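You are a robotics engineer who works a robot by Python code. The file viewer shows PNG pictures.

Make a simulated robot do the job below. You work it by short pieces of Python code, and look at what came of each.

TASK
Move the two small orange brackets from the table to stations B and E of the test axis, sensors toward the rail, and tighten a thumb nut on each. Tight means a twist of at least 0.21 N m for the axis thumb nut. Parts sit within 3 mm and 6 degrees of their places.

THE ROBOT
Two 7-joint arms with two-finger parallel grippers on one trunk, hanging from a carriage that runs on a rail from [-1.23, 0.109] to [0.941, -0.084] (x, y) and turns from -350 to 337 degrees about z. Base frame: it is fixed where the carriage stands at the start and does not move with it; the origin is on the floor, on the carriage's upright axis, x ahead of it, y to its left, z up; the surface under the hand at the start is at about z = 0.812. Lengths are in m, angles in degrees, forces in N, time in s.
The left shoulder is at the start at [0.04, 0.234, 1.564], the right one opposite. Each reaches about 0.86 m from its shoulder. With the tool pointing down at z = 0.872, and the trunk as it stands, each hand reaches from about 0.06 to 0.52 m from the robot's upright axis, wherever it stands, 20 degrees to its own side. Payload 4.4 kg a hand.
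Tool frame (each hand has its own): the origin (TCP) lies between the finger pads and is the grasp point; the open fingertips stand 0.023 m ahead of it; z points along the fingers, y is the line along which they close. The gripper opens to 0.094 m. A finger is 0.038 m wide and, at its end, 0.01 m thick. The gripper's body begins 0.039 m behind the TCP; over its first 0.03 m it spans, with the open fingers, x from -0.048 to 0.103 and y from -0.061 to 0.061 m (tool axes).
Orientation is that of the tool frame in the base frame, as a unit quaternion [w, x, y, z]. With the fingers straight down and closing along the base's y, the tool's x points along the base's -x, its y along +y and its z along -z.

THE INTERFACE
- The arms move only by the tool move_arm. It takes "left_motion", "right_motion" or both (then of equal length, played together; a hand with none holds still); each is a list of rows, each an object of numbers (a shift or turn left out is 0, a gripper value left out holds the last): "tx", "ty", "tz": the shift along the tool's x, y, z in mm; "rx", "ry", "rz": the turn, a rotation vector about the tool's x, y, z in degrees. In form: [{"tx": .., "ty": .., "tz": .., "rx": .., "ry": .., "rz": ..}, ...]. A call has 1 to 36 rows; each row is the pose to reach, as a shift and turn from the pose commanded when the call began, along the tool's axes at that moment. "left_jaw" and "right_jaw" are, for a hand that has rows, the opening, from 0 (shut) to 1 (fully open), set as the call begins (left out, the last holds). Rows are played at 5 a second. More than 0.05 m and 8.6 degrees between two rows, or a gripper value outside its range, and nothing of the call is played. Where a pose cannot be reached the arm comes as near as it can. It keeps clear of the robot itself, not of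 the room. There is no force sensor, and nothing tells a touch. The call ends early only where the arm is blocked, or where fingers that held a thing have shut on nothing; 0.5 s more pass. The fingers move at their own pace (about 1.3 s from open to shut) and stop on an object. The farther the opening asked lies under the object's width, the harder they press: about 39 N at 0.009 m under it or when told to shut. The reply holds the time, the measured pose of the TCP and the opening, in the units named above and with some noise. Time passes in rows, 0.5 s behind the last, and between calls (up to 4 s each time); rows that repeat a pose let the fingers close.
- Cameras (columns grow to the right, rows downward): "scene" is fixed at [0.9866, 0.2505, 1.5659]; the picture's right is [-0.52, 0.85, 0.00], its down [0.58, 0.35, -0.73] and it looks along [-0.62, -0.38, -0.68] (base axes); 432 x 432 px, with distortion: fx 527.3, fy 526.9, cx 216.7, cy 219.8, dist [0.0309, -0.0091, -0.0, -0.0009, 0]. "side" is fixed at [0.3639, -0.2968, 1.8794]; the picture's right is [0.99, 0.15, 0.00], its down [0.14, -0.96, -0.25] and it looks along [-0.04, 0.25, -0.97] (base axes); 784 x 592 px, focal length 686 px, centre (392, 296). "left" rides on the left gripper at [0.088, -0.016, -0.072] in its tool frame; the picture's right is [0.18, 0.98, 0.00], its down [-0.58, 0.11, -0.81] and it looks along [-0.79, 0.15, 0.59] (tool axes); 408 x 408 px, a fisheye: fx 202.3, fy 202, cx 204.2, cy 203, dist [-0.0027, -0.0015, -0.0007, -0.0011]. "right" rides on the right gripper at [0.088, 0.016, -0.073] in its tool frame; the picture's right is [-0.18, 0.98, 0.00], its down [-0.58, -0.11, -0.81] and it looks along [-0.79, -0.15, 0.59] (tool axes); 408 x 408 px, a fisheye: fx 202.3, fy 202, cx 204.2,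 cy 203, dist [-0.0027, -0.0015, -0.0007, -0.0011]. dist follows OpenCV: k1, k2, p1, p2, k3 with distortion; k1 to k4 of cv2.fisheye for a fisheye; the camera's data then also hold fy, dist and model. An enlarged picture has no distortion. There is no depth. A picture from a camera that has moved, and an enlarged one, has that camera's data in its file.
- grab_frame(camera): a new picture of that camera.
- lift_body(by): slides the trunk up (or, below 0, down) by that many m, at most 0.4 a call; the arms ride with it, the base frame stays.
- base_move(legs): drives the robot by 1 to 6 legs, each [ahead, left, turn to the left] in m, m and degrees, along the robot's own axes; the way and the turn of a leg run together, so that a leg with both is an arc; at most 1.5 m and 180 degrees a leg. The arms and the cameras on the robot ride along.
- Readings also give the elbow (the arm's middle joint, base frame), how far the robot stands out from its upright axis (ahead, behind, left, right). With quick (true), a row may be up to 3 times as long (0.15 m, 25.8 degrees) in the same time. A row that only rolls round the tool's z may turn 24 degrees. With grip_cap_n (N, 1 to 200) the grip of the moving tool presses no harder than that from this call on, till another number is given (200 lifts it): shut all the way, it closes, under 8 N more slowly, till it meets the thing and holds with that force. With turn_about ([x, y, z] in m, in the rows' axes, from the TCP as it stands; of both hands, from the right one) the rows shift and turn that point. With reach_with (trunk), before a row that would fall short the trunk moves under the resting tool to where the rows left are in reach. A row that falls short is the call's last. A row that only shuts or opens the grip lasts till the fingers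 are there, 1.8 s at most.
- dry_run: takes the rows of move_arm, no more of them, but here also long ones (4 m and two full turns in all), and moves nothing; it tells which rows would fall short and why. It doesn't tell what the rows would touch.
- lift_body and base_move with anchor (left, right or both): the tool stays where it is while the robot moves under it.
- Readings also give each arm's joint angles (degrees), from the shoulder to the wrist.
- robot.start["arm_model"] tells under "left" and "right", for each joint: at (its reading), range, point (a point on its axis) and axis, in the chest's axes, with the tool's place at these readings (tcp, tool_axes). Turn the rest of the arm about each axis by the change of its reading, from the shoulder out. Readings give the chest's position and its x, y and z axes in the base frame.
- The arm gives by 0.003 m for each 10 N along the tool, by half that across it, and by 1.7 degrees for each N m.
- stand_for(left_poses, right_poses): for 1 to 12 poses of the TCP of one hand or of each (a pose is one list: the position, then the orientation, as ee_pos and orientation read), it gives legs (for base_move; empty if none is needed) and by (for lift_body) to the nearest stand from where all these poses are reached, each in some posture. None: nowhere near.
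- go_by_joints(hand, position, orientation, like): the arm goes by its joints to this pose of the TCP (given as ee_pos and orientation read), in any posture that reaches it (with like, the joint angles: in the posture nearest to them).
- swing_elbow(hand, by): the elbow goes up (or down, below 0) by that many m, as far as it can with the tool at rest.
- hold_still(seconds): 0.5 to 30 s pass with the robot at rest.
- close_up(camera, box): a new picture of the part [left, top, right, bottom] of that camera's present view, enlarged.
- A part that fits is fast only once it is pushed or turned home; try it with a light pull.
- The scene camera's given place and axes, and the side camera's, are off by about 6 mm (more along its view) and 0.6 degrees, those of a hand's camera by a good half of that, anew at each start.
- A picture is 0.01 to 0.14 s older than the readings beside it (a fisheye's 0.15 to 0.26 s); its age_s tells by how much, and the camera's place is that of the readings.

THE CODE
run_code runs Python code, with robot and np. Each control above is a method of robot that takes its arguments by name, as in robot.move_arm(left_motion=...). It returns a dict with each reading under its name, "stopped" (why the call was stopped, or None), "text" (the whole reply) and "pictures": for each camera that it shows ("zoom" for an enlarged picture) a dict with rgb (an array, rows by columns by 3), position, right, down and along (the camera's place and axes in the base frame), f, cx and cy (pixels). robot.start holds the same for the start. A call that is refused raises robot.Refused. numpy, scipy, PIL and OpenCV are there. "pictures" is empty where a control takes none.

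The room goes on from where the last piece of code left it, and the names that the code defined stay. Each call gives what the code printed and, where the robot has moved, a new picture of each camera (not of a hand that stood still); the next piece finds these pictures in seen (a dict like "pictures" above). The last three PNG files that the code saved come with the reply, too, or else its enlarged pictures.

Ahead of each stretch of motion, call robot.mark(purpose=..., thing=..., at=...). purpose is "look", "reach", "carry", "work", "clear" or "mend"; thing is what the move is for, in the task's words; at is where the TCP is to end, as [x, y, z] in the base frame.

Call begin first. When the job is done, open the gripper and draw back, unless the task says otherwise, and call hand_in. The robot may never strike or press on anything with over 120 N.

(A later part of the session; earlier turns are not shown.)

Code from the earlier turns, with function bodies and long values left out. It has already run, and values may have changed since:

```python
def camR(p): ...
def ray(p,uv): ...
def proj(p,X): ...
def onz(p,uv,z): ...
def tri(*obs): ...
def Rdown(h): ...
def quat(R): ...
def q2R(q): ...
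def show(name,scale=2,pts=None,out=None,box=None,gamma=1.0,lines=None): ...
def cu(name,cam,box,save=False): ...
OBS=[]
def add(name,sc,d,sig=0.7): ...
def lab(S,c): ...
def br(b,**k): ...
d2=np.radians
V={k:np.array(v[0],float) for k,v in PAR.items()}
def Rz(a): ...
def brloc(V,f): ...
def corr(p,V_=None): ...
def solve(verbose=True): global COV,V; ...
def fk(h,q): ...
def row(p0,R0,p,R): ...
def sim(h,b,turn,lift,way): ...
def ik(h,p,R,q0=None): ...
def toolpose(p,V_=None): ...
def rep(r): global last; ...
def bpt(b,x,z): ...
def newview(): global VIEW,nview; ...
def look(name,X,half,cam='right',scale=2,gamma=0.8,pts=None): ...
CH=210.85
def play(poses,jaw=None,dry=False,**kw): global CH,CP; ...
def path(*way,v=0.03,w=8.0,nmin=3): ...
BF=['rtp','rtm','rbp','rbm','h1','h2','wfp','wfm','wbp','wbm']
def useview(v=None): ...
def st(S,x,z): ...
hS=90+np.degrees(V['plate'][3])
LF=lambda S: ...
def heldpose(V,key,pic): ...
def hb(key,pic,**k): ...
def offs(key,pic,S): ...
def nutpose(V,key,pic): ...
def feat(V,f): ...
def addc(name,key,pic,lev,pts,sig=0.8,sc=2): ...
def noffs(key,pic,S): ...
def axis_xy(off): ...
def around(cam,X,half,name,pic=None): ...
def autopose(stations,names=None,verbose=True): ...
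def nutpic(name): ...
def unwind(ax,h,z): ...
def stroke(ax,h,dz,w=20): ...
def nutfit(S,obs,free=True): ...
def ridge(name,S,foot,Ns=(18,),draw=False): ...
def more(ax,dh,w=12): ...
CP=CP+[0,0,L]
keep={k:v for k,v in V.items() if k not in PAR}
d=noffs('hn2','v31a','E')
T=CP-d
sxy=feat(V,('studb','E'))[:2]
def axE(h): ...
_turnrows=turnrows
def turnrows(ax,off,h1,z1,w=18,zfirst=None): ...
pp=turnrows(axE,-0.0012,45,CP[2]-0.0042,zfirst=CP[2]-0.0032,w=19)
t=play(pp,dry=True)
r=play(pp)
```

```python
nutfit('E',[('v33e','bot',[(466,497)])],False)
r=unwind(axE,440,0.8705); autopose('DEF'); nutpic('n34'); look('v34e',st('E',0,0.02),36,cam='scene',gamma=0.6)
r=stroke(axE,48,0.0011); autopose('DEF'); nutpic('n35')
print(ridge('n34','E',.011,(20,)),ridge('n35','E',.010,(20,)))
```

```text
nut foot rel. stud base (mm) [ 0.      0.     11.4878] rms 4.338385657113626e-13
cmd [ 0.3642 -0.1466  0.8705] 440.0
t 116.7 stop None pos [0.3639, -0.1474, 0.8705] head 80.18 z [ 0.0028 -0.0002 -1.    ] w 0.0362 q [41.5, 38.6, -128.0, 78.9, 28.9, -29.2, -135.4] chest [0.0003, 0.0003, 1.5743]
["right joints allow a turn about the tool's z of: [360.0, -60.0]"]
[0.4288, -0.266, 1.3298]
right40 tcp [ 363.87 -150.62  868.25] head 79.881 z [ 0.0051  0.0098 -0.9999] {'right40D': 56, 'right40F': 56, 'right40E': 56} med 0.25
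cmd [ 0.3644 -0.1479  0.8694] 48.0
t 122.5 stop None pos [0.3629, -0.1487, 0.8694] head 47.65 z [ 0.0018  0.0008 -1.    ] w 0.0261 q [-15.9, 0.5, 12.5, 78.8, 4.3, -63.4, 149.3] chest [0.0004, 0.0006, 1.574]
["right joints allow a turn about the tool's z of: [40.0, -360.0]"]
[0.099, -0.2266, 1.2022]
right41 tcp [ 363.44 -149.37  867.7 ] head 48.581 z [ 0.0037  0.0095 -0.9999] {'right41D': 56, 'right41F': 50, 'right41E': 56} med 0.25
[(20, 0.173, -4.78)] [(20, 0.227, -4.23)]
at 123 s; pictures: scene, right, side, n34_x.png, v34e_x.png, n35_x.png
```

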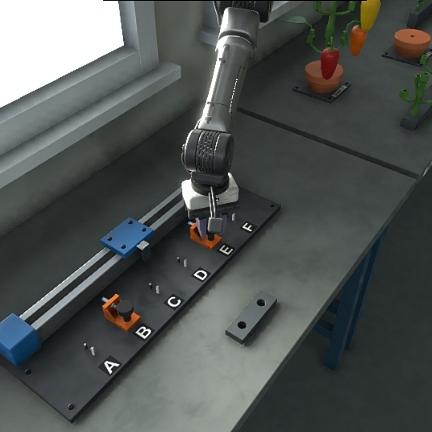

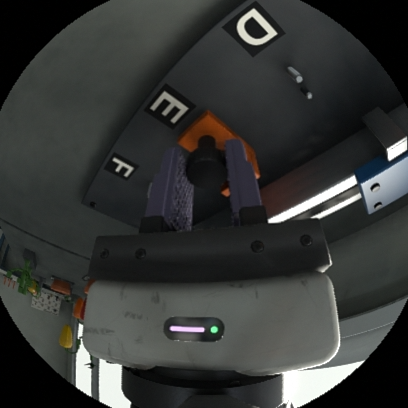

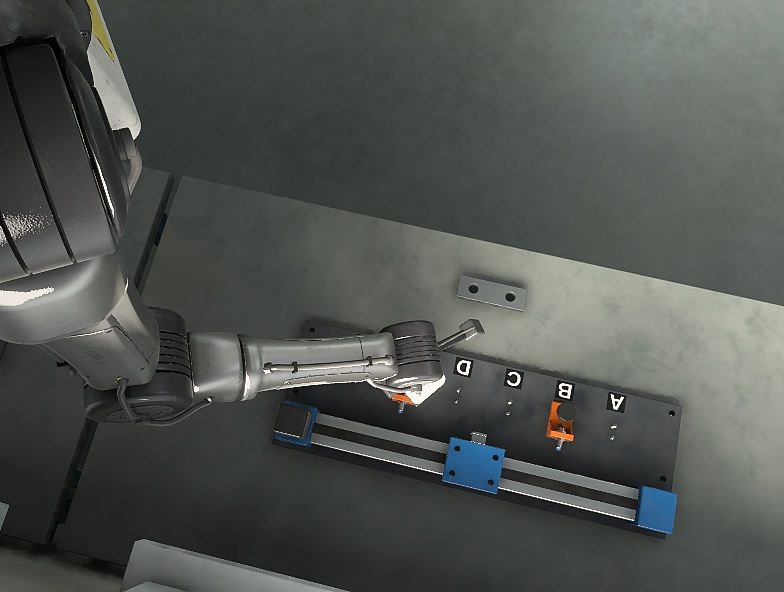

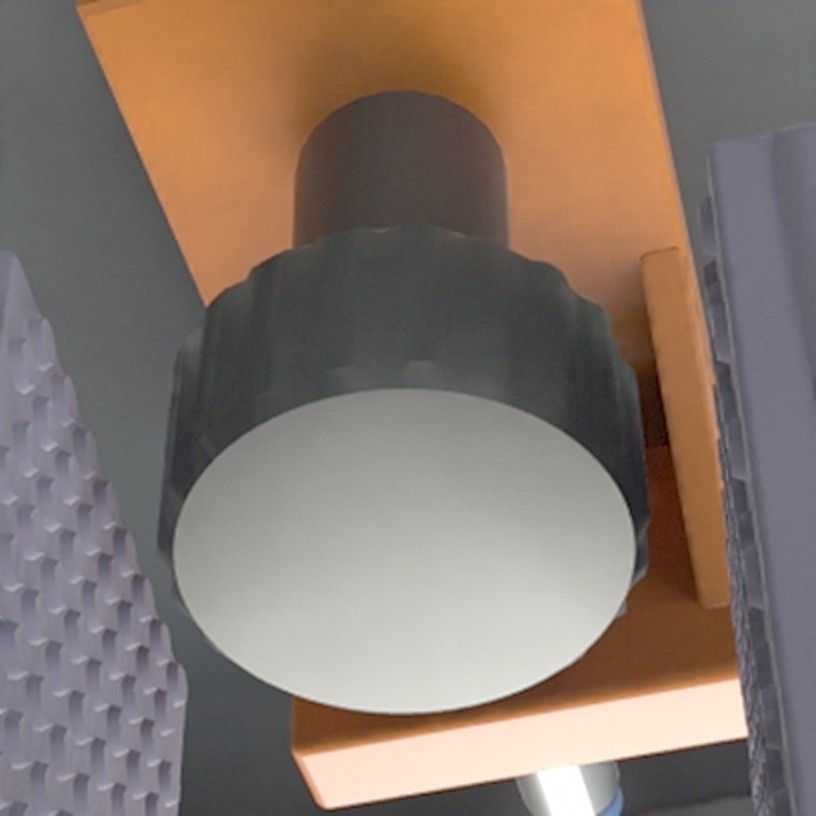

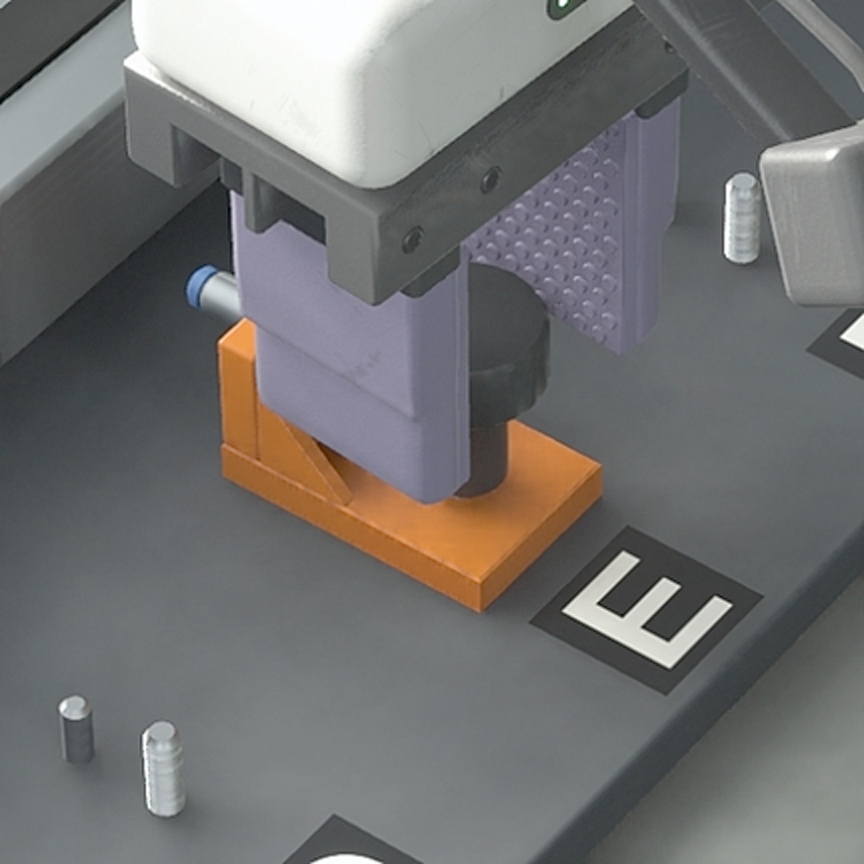

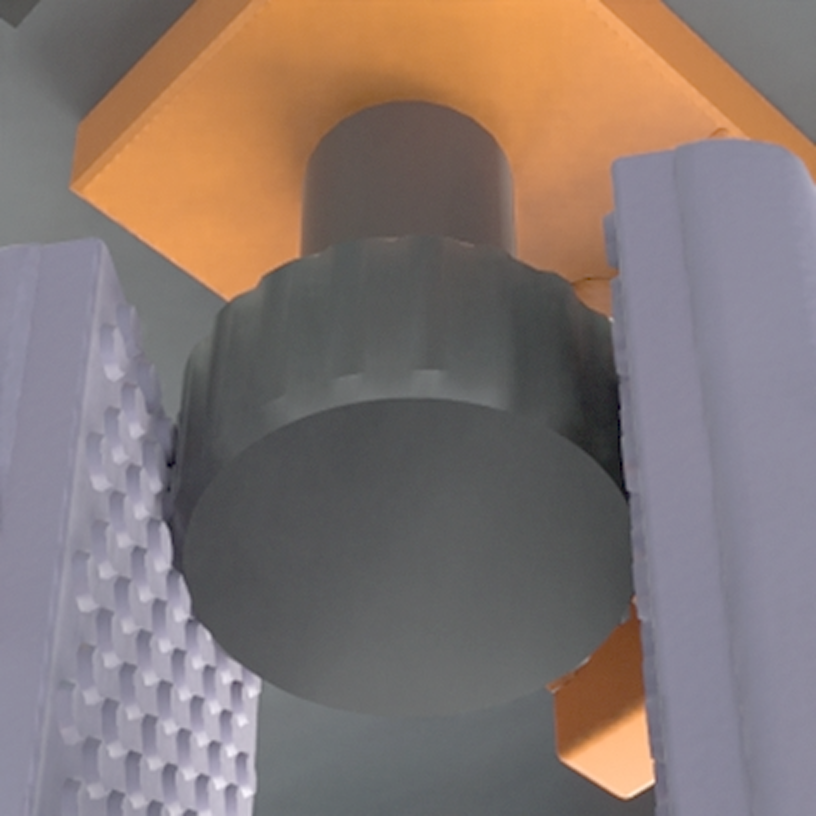

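```python
def axE(h): return sxy+np.array([np.interp(h,[50,440],[0.0007,0.0003]),np.interp(h,[50,380,440],[0.0009,0.002,0.003])])
r=unwind(axE,440,0.871); autopose('DEF'); nutpic('n36')
r=stroke(axE,45,0.0011); autopose('DEF'); nutpic('n37'); look('v37e',st('E',0,0.02),36,cam='scene',gamma=0.6)
print(ridge('n36','E',.010,(20,)),ridge('n37','E',.009,(20,)))
```

```text
cmd [ 0.3643 -0.1452  0.871 ] 440.0
t 127.5 stop None pos [0.3638, -0.1455, 0.8718] head 80.35 z [ 0.0043  0.0011 -1.    ] w 0.0361 q [41.4, 38.6, -127.4, 79.1, 28.9, -29.5, -135.9] chest [0.0003, 0.0003, 1.5739]
["right joints allow a turn about the tool's z of: [360.0, -60.0]"]
[0.4265, -0.2653, 1.3295]
right42 tcp [ 364.44 -147.46  869.3 ] head 77.828 z [ 0.0028  0.01   -0.9999] {'right42E': 56, 'right42F': 56, 'right42D': 56} med 0.28
cmd [ 0.3647 -0.1473  0.8699] 45.0
t 133.7 stop None pos [0.365, -0.1474, 0.8695] head 44.56 z [ 0.0011  0.0026 -1.    ] w 0.0261 q [-15.5, -0.4, 13.9, 78.7, 3.7, -63.6, 151.0] chest [0.0003, 0.0006, 1.5741]
["right joints allow a turn about the tool's z of: [30.0, -360.0]"]
[0.0946, -0.2194, 1.2034]
right43 tcp [ 365.14 -147.53  868.36] head 45.068 z [ 0.0026  0.0081 -1.    ] {'right43E': 56, 'right43F': 56, 'right43D': 56} med 0.24
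[(20, 0.165, 8.57)] [(20, 0.138, -7.75)]
at 134 s; pictures: scene, right, side, n36_x.png, n37_x.png, v37e_x.png
```

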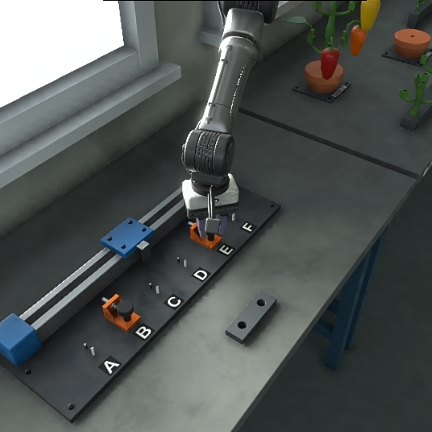

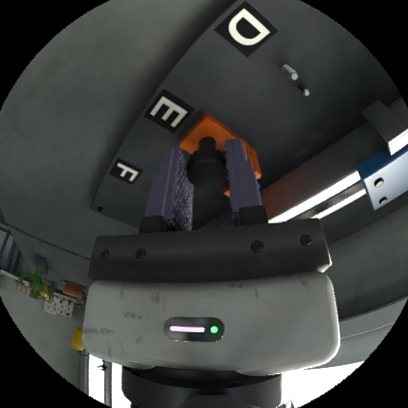

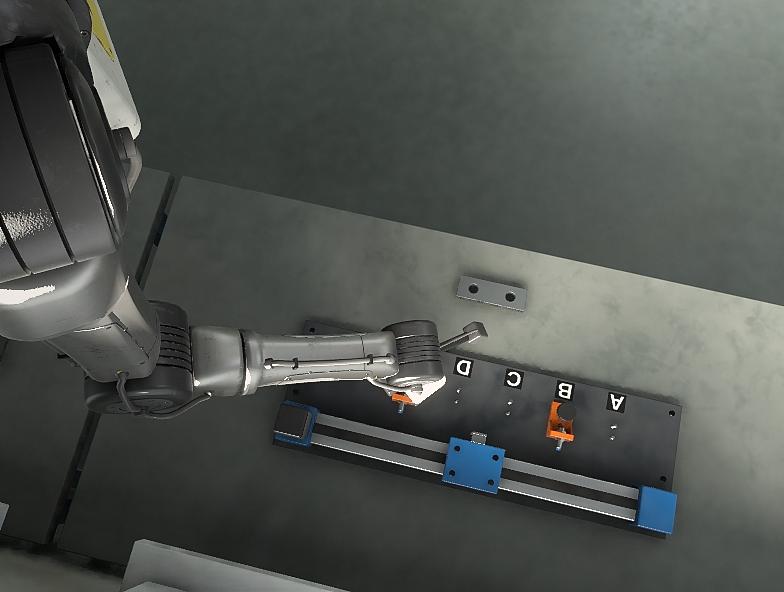

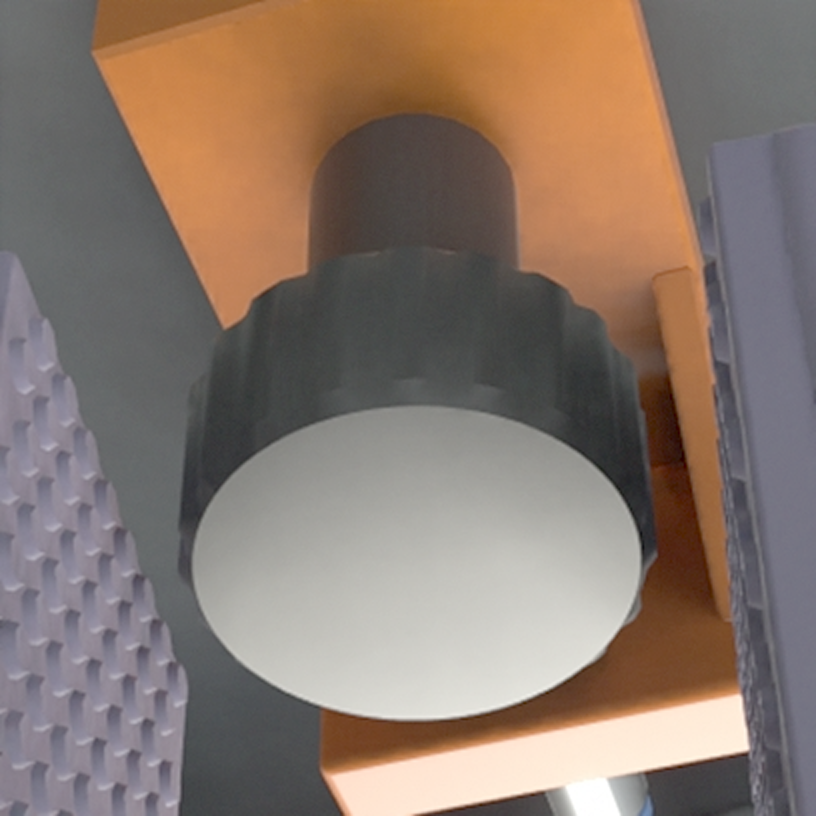

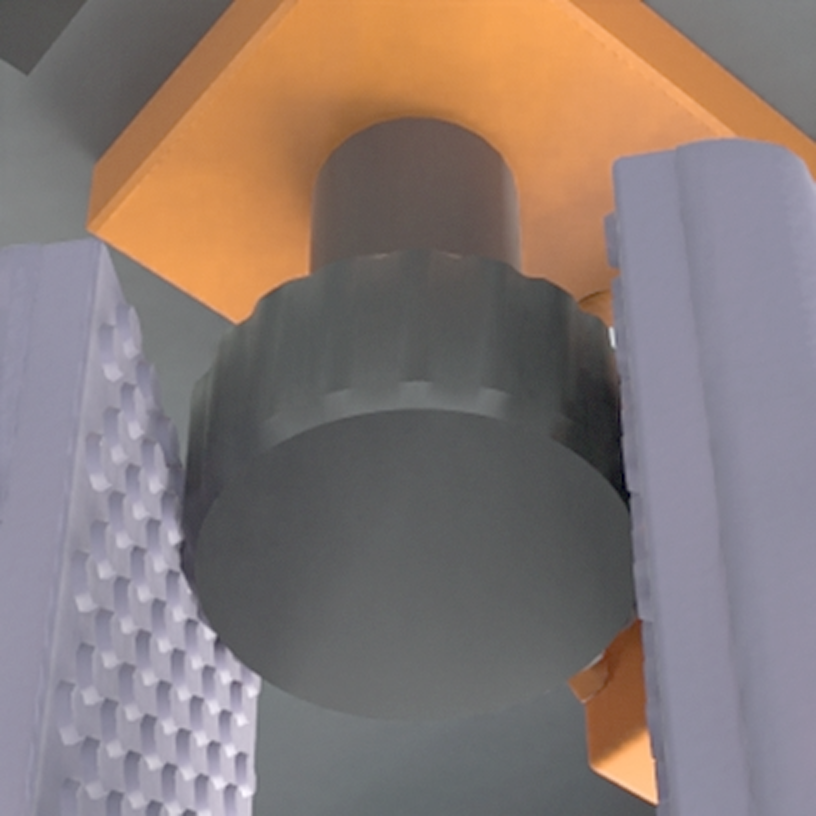

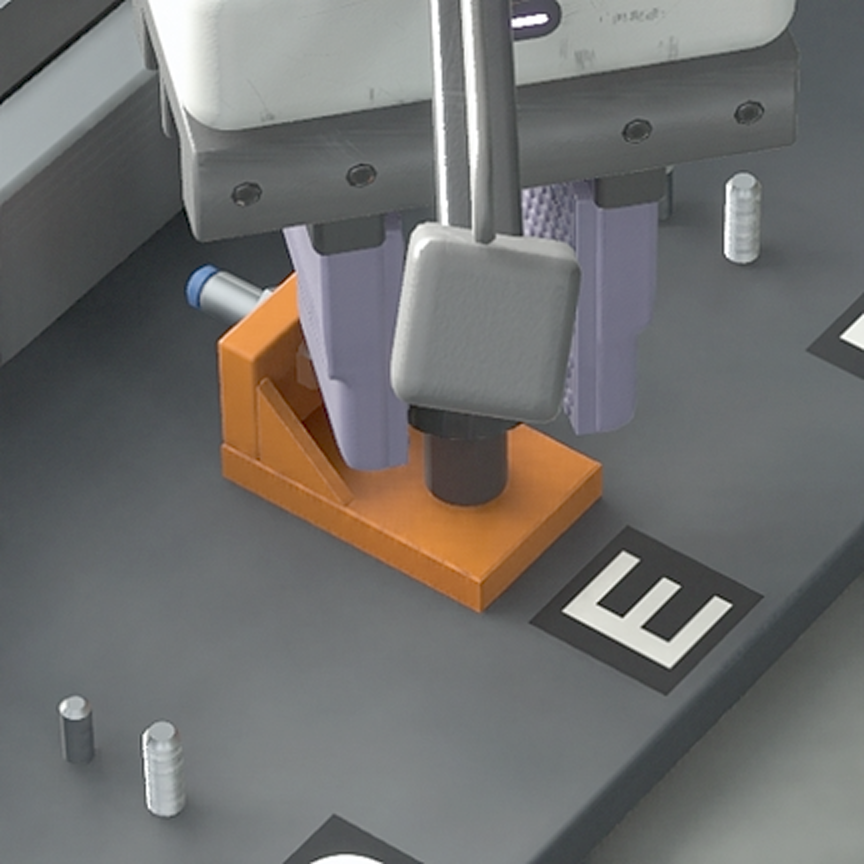

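```python
nutfit('E',[('v37e','bot',[(466,505)])],False); nutfit('B',[('v29f','bot',[(482,513)])],False)
r=unwind(axE,475,0.871); autopose('DEF'); nutpic('n38')
r=stroke(axE,100,0.001,w=19); autopose('DEF'); nutpic('n39'); look('v39e',st('E',0,0.02),36,cam='scene',gamma=0.6)
print(ridge('n38','E',.009,(20,)),ridge('n39','E',.008,(20,)))
```

```text
nut foot rel. stud base (mm) [0.     0.     9.6126] rms 4.723906993886735e-13
nut foot rel. stud base (mm) [0.     0.     8.2769] rms 1.2710574864626081e-13
Traceback (most recent call last):
  File "code68", line 3, in <module>
    r=unwind(axE,475,0.871); autopose('DEF'); nutpic('n38')
  File "code46", line 4, in unwind
    pp=[[*CP,CH]]+turnrows(ax,0,h,z,w=22,zfirst=z); t=play(pp,dry=True); assert 'every row' in t,t
                                                      ~~~~^^^^^^^^^^^^^
  File "code16", line 15, in play
    if dry: return robot.dry_run(right_motion=rows)['text']
                   ~~~~~~~~~~~~~^^^^^^^^^^^^^^^^^^^
Refused: -404.70588235294116 is not a number from -400 to 400
at 134 s; pictures: none, as the robot has not moved
```

```python
full=[[*CP,CH]]+turnrows(axE,0,485,0.871,w=22,zfirst=0.871); k=max(i for i,q in enumerate(full) if q[3]-CH<395)+1
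t=play(full[:k],dry=True); assert 'every row' in t,t
r=play(full[:k],jaw=0.38)
t=play(full[k:],dry=True); print(t)
if 'every row' in t: r=play(full[k:])
print(r['right_elbow']); autopose('DEF'); nutpic('n38')
r=stroke(axE,CH-378,0.001,w=19); autopose('DEF'); nutpic('n39'); look('v39e',st('E',0,0.02),36,cam='scene',gamma=0.6)
print(ridge('n38','E',.009,(20,)),ridge('n39','E',.008,(20,)))
```

```text
cmd [ 0.3643 -0.1452  0.871 ] 437.55
t 138.7 stop None pos [0.3648, -0.1465, 0.871] head 77.91 z [ 0.0028 -0.0003 -1.    ] w 0.0363 q [40.5, 39.0, -125.9, 78.9, 29.4, -29.7, -135.2] chest [0.0002, 0.0003, 1.5748]
["right joints allow a turn about the tool's z of: [360.0, -60.0]"]
every row is in reach
cmd [ 0.3643 -0.1452  0.871 ] 485.0
t 140.0 stop None pos [0.3649, -0.1464, 0.8711] head 125.23 z [ 0.0009  0.0018 -1.    ] w 0.0363 q [49.3, 31.7, -145.0, 78.8, 21.5, -24.5, -159.3] chest [0.0002, 0.0002, 1.5748]
["right joints allow a turn about the tool's z of: [360.0, -10.0]"]
[0.4482, -0.2175, 1.3402]
right45 tcp [ 364.37 -147.71  869.18] head 125.401 z [-0.0008  0.0125 -0.9999] {'right45D': 56, 'right45E': 56, 'right45F': 56} med 0.25
cmd [ 0.3647 -0.1471  0.87  ] 107.0
t 146.1 stop None pos [0.3633, -0.1495, 0.8692] head 107.25 z [-0.0008 -0.0044 -1.    ] w 0.0262 q [-16.5, 15.2, -7.4, 78.9, 13.9, -61.0, 108.4] chest [-0.0001, -0.0005, 1.5732]
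["right joints allow a turn about the tool's z of: [100.0, -360.0]"]
[0.1411, -0.3011, 1.2167]
right46 tcp [ 364.6  -150.82  868.07] head 107.411 z [ 0.0015  0.01   -0.9999] {'right46F': 56, 'right46E': 56, 'right46D': 56} med 0.26
[(20, 0.119, 1.11)] [(20, 0.165, 7.87)]
at 146 s; pictures: scene, right, side, n38_x.png, n39_x.png, v39e_x.png
```

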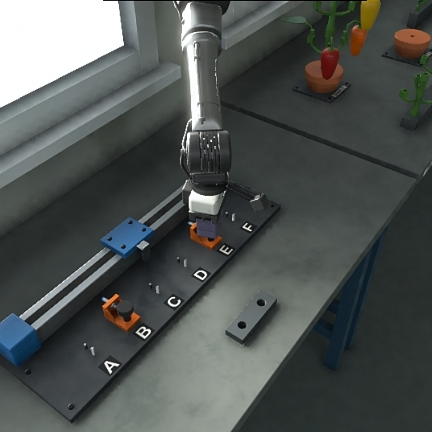

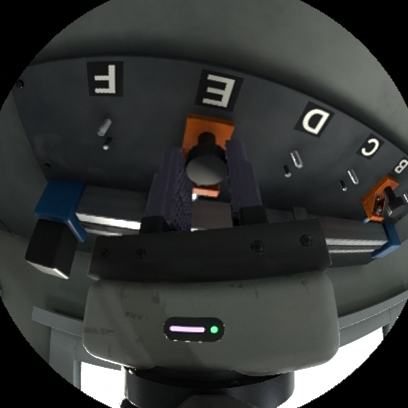

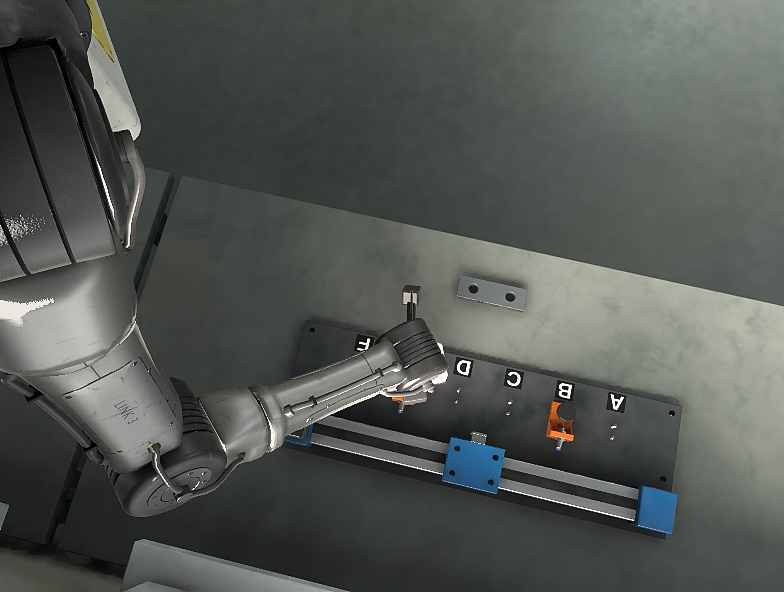

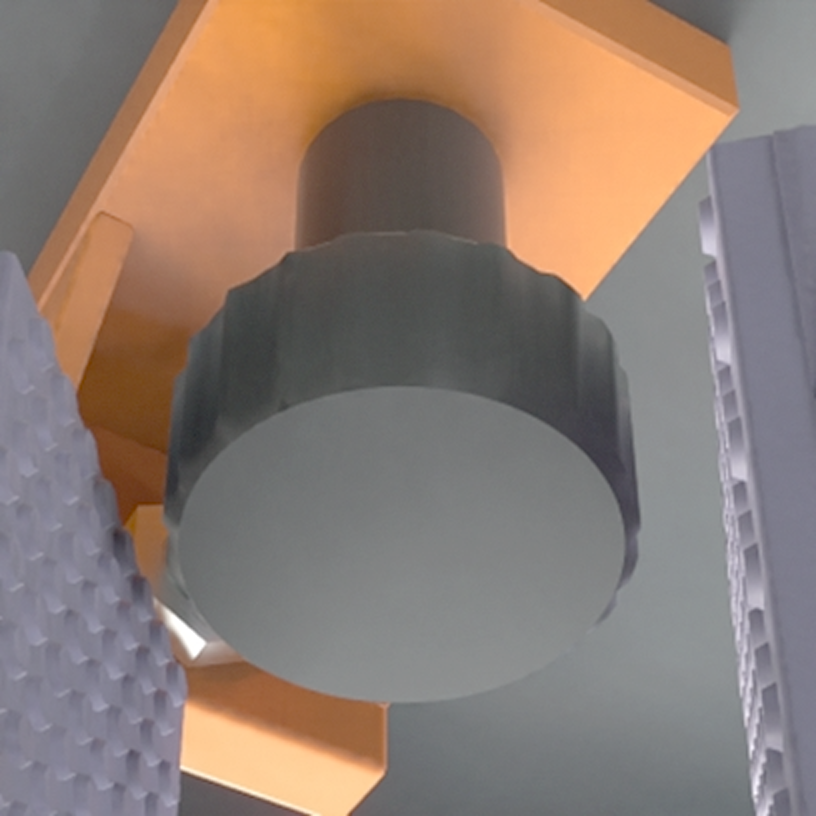

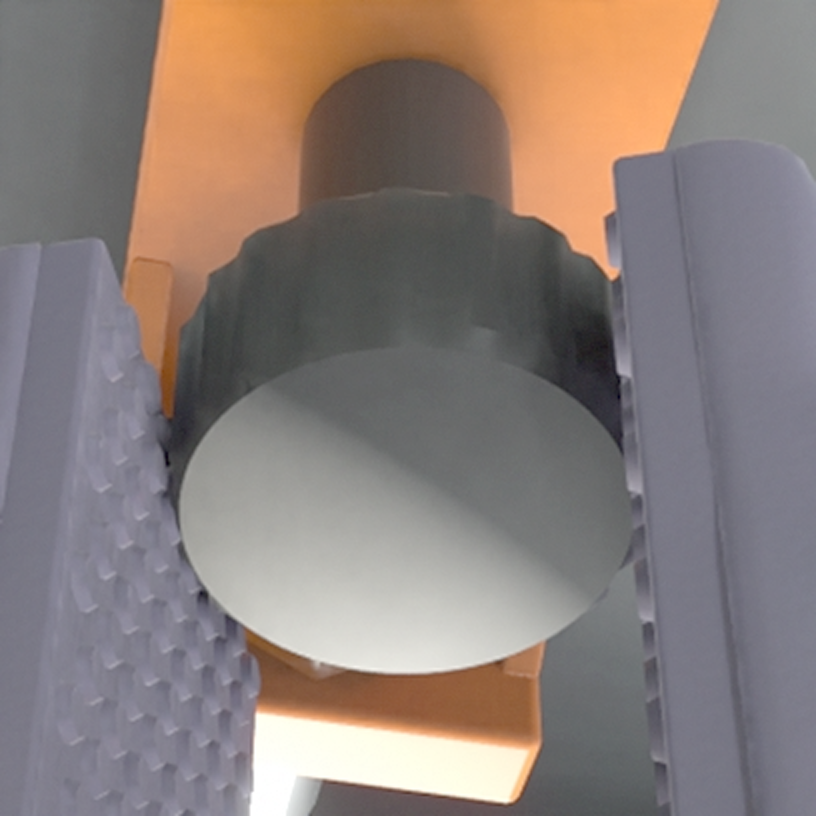

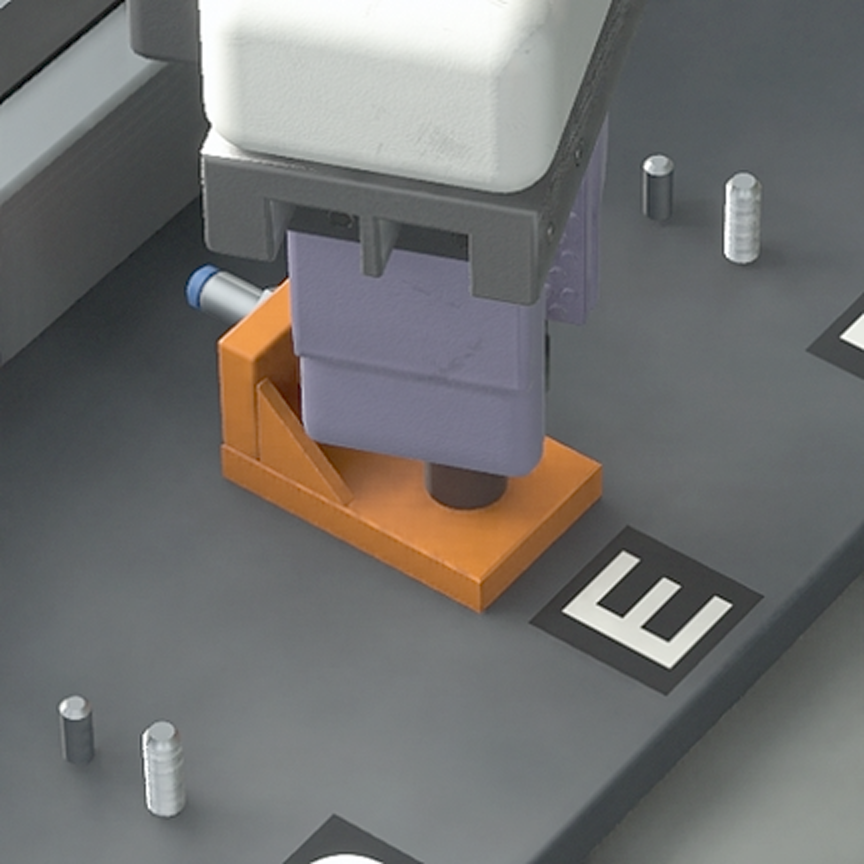

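```python
h=CH-9
r=play([[*CP,h+x] for x in (6,3,0.5,0)]); autopose('DEF'); nutpic('n40')
print(ridge('n39','E',.008,(20,)),ridge('n40','E',.008,(20,)))
```

```text
cmd [ 0.3647 -0.1471  0.87  ] 98.0
t 147.2 stop None pos [0.3631, -0.1497, 0.8691] head 98.67 z [-0.0011 -0.0043 -1.    ] w 0.0264 q [-16.7, 12.9, -4.1, 78.8, 12.5, -61.7, 114.0] chest [-0.0004, -0.0005, 1.5732]
["right joints allow a turn about the tool's z of: [90.0, -360.0]"]
right47 tcp [ 364.37 -151.04  868.04] head 99.457 z [ 0.0017  0.0115 -0.9999] {'right47F': 56, 'right47E': 56, 'right47D': 56} med 0.27
[(20, 0.165, 7.87)] [(20, 0.126, 6.22)]
at 147 s; pictures: scene, right, side, n40_x.png
```

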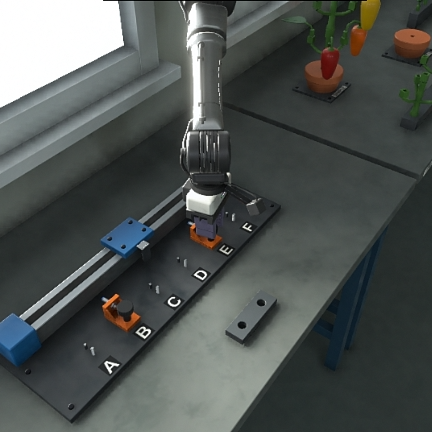

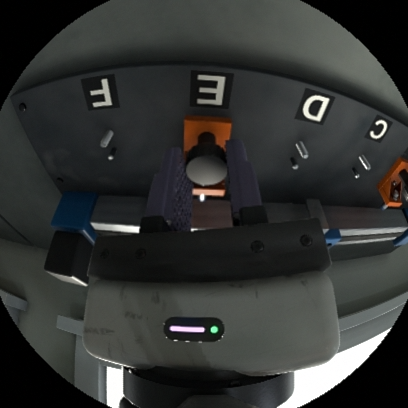

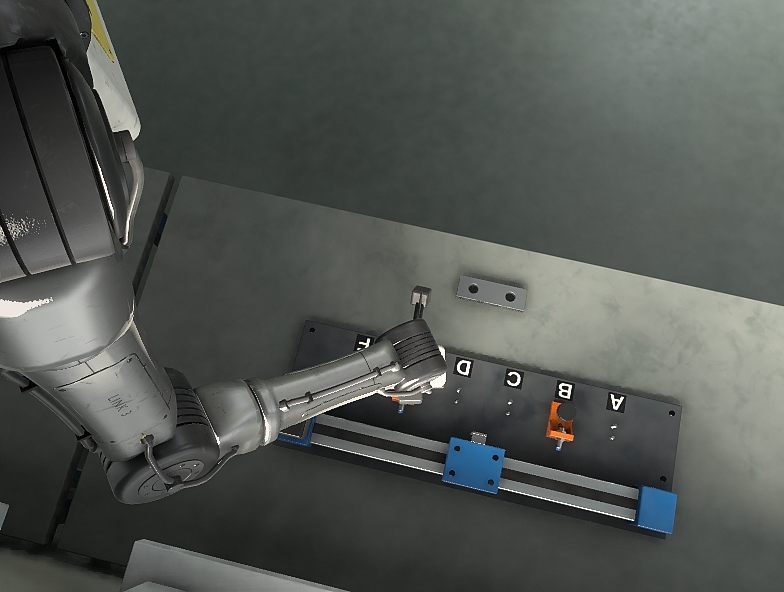

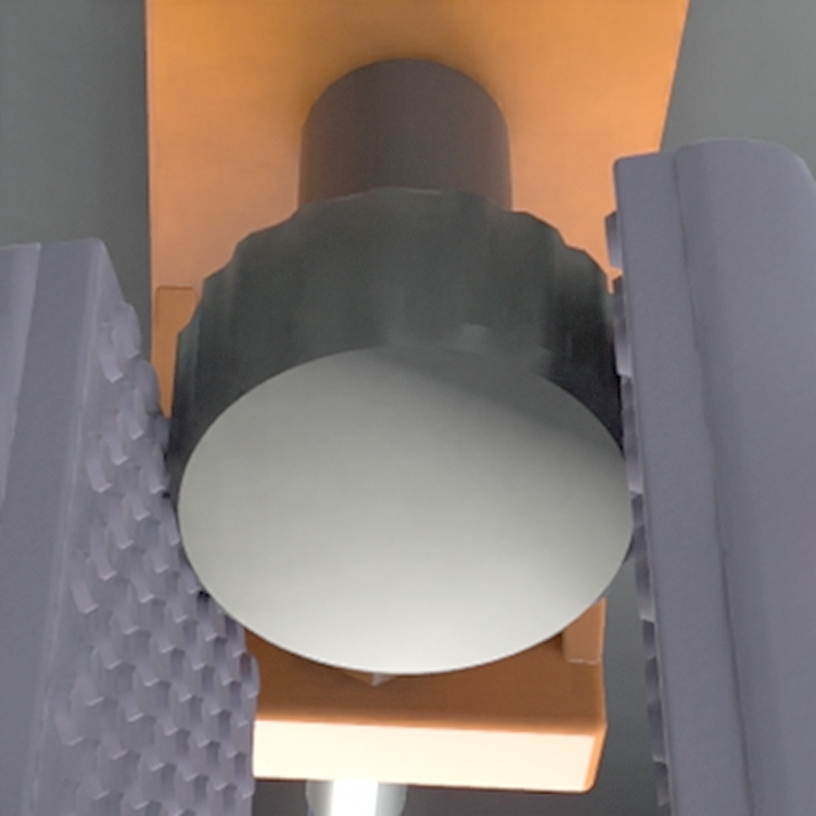

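```python
h=CH-27
r=play([[*CP,h+x] for x in (22,16,10,5,2,0.3,0)]); _,_,hv=autopose('DEF'); nutpic('n41')
ph=ridge('n41','E',.008,(20,)); print(ph,'nut angle in the room, mod 18:',(107.411-7.87)%18,(99.457-6.22)%18,(hv-ph[0][2])%18)
```

```text
cmd [ 0.3647 -0.1471  0.87  ] 71.0
t 148.6 stop None pos [0.3631, -0.1486, 0.8693] head 71.77 z [-0.0012  0.0016 -1.    ] w 0.026 q [-16.7, 6.2, 5.0, 78.8, 8.3, -62.9, 132.1] chest [-0.0004, -0.0005, 1.5733]
["right joints allow a turn about the tool's z of: [60.0, -360.0]"]
right48 tcp [ 363.53 -150.03  868.11] head 72.920 z [ 0.0006  0.0096 -1.    ] {'right48F': 56, 'right48E': 56, 'right48D': 56} med 0.23
[(20, 0.134, -0.57)] nut angle in the room, mod 18: 9.540999999999997 3.2369999999999948 1.489813759658631
at 149 s; pictures: scene, right, side, n41_x.png
```

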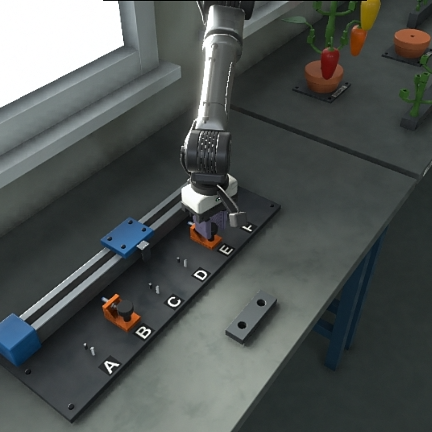

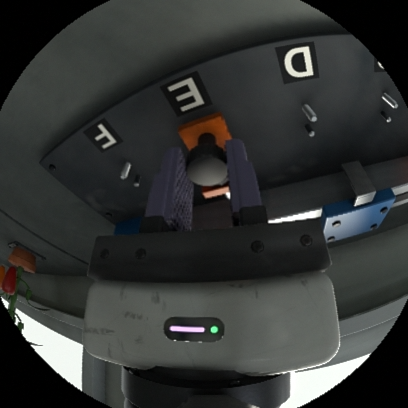

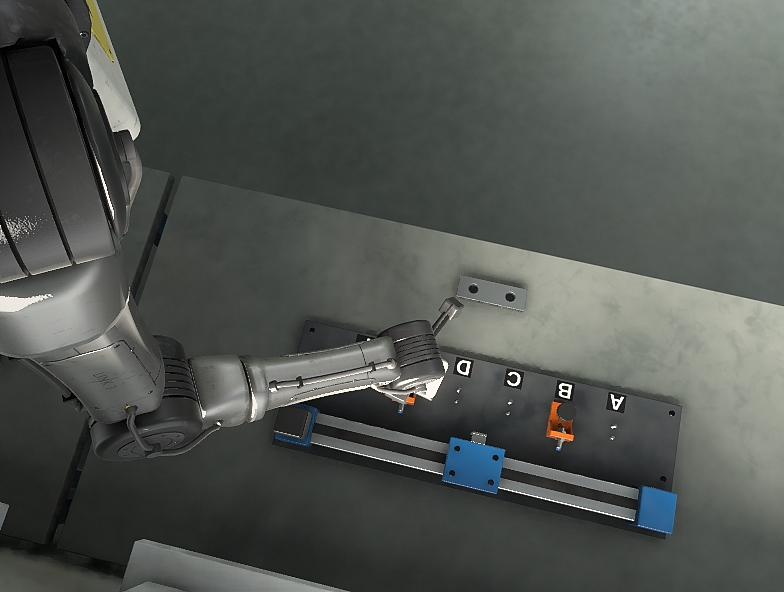

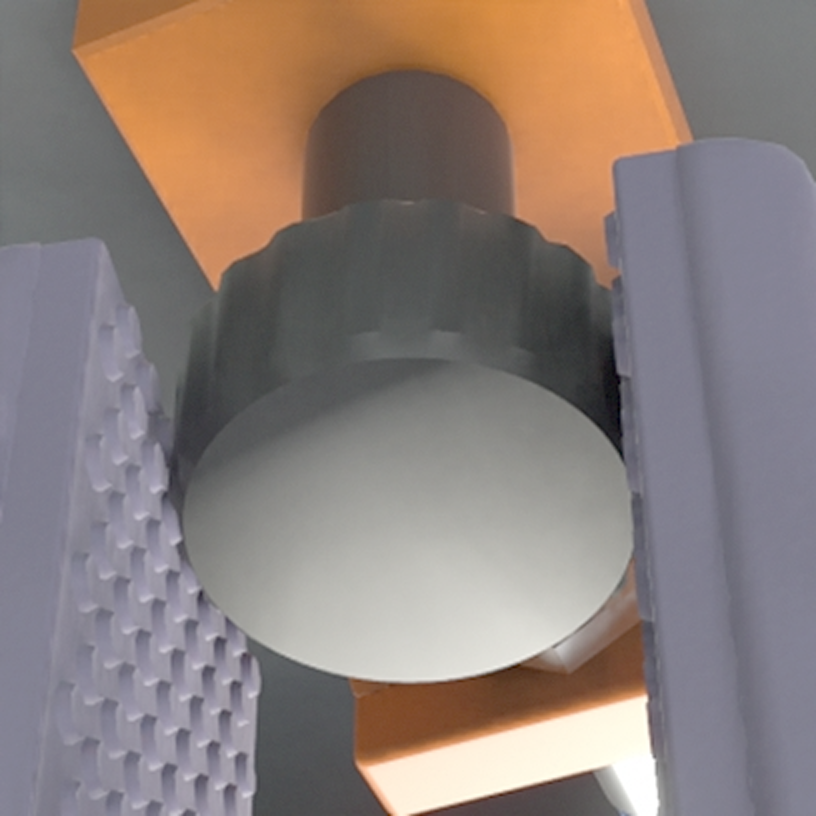

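```python
robot.mark(purpose='clear',thing='thumb nut at station E',at=[float(CP[0]),float(CP[1]),0.99])
r=play([[*CP,CH]],jaw=0.5); _,_,hv2=autopose('DEF'); nutpic('n42')
ph=ridge('n42','E',.008,(20,)); print(ph,(hv2-ph[0][2])%18,'spring-back',hv-hv2)
```

```text
cmd [ 0.3647 -0.1471  0.87  ] 71.0
t 149.6 stop None pos [0.3638, -0.1488, 0.8694] head 71.20 z [-0.0012  0.0016 -1.    ] w 0.0472 q [-16.6, 6.1, 5.3, 78.7, 8.3, -63.0, 132.5] chest [-0.0001, -0.0005, 1.5733]
["right joints allow a turn about the tool's z of: [60.0, -360.0]"]
right49 tcp [ 365.32 -150.2   868.21] head 71.279 z [-0.0006  0.009  -1.    ] {'right49E': 56, 'right49F': 56, 'right49D': 56} med 0.23
[(20, 0.156, -2.43)] 1.7085901861279211 spring-back 1.6412235735307235
at 150 s; pictures: scene, right, side, n42_x.png
```

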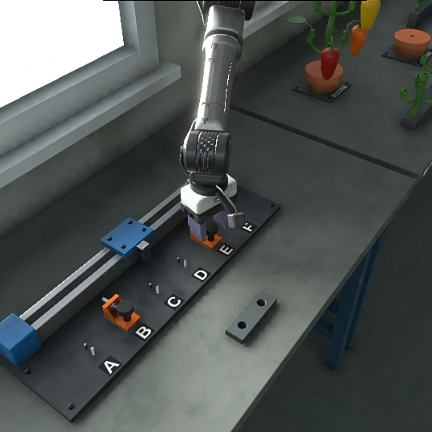

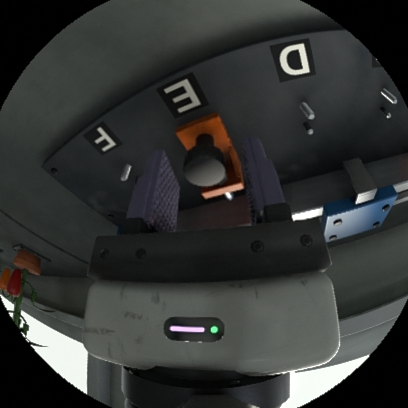

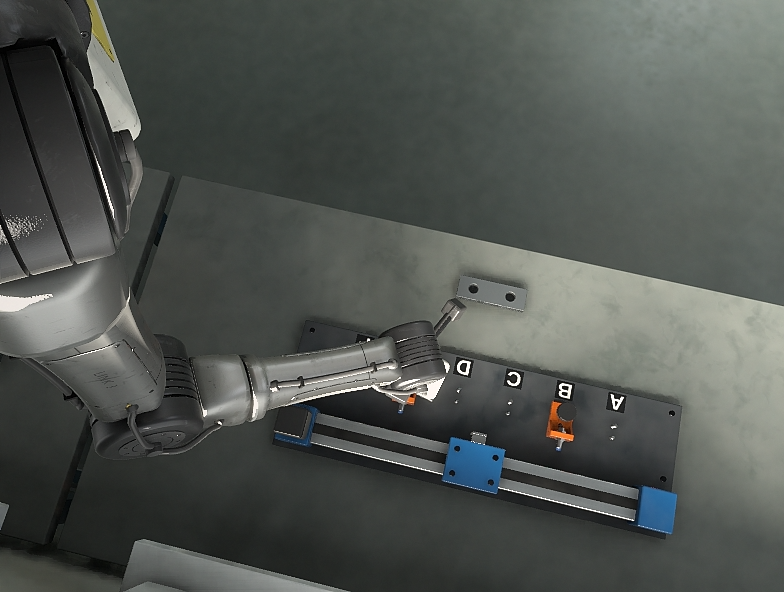

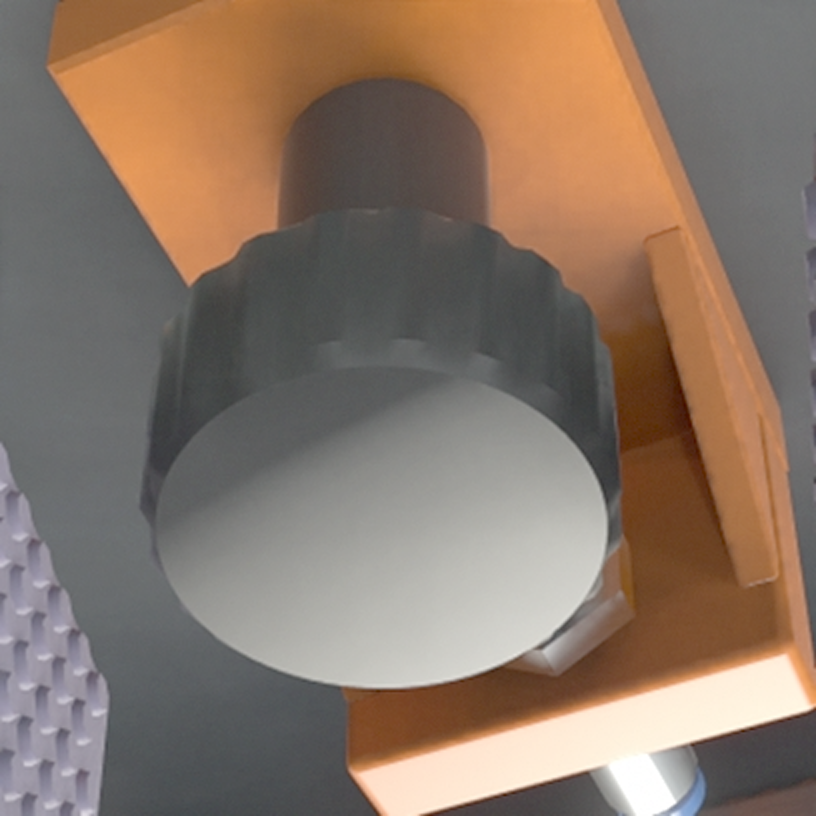

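```python
pp=path([*CP[:2],0.95,CH],[*CP[:2],0.98,CH+5],[0.33,-0.07,1.01,CH+20],v=0.03); t=play(pp,dry=True); print(t); assert 'every row' in t
robot.mark(purpose='clear',thing='thumb nut at station E',at=[0.33,-0.07,1.01])
r=play(pp,jaw=1.0); print(r['right_elbow'])
for S in 'BE': look('fin'+S,st(S,-0.01,0.02),36,cam='scene',gamma=.7,pts=[st(S,0,0)+Rz(d2(hS))@brloc(V,f) for f in BF if f[0]!='h']+[st(S,0,0.0082+V['nh'][0])])
cu('finS','side',[350,270,620,474]); show('finS',1,gamma=.8)
```

```text
every row is in reach
cmd [ 0.33 -0.07  1.01] 91.0
t 151.7 stop None pos [0.33, -0.0724, 1.0082] head 91.13 z [ 0.0015 -0.0042 -1.    ] w 0.094 q [-22.6, 6.9, -6.5, 110.1, 3.6, -86.9, 128.2] chest [0.0003, 0.0002, 1.5742]
["right joints allow a turn about the tool's z of: [50.0, -360.0]"]
[0.0762, -0.2781, 1.2165]
at 152 s; pictures: scene, right, side, finB_x.png, finE_x.png, finS_x.png
```

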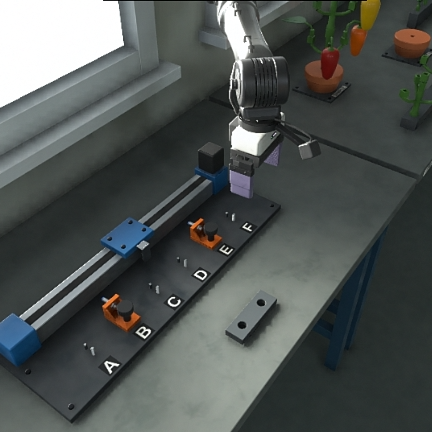

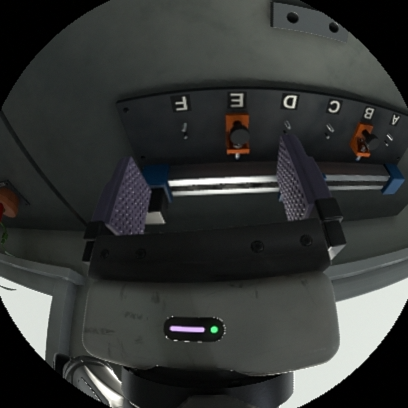

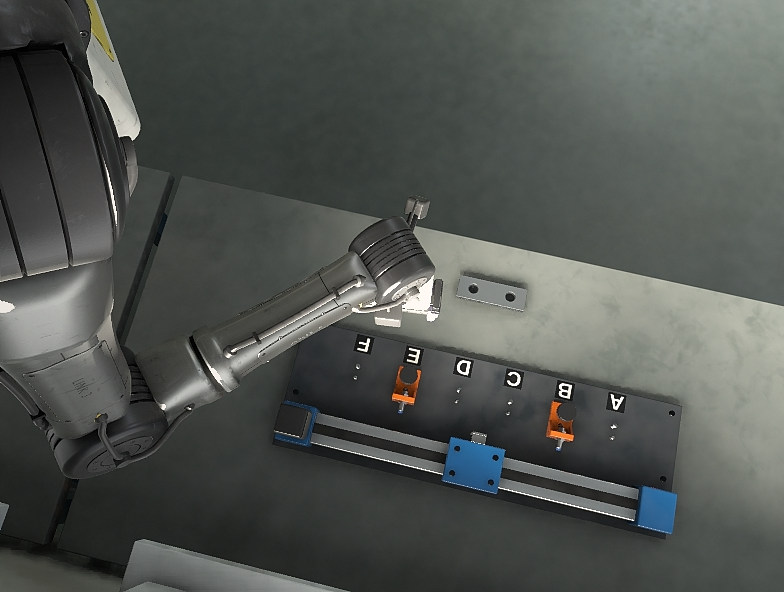

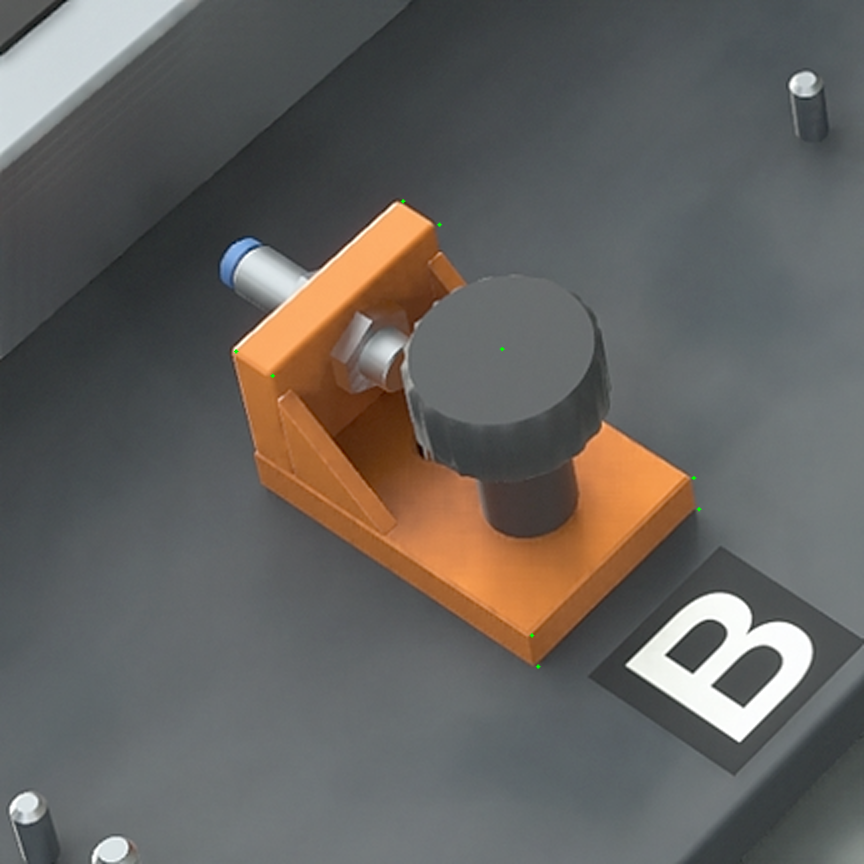

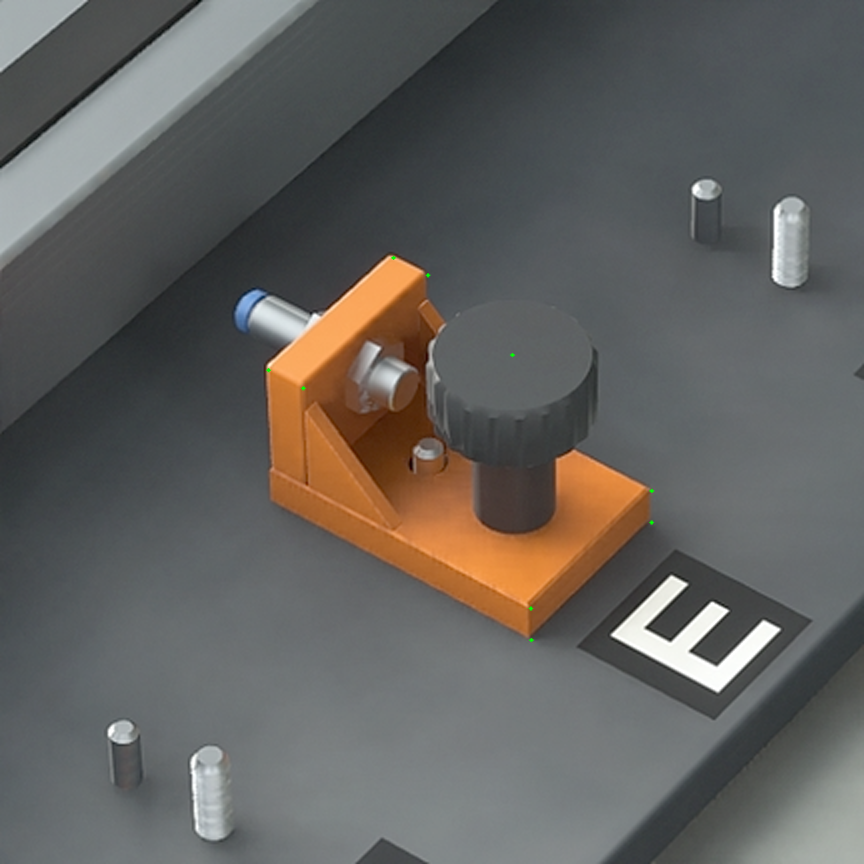

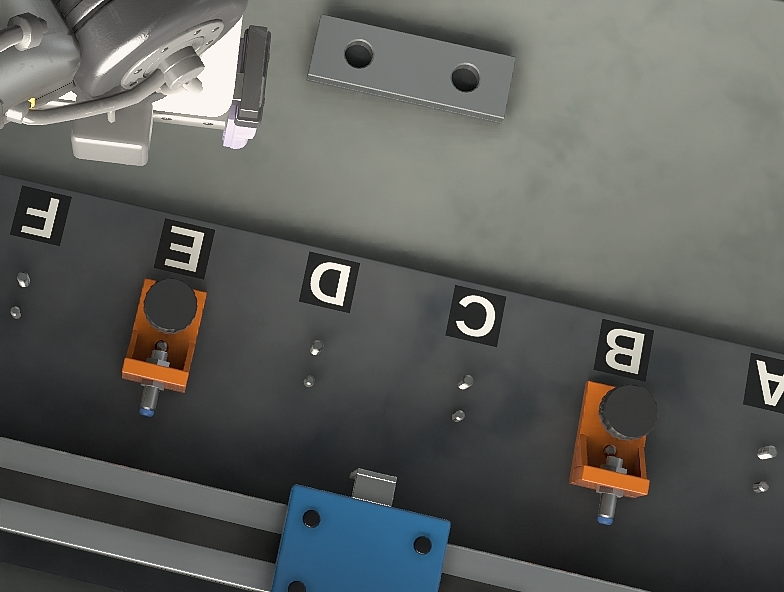

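Request:
hand_in()

```text
Handed in.
```

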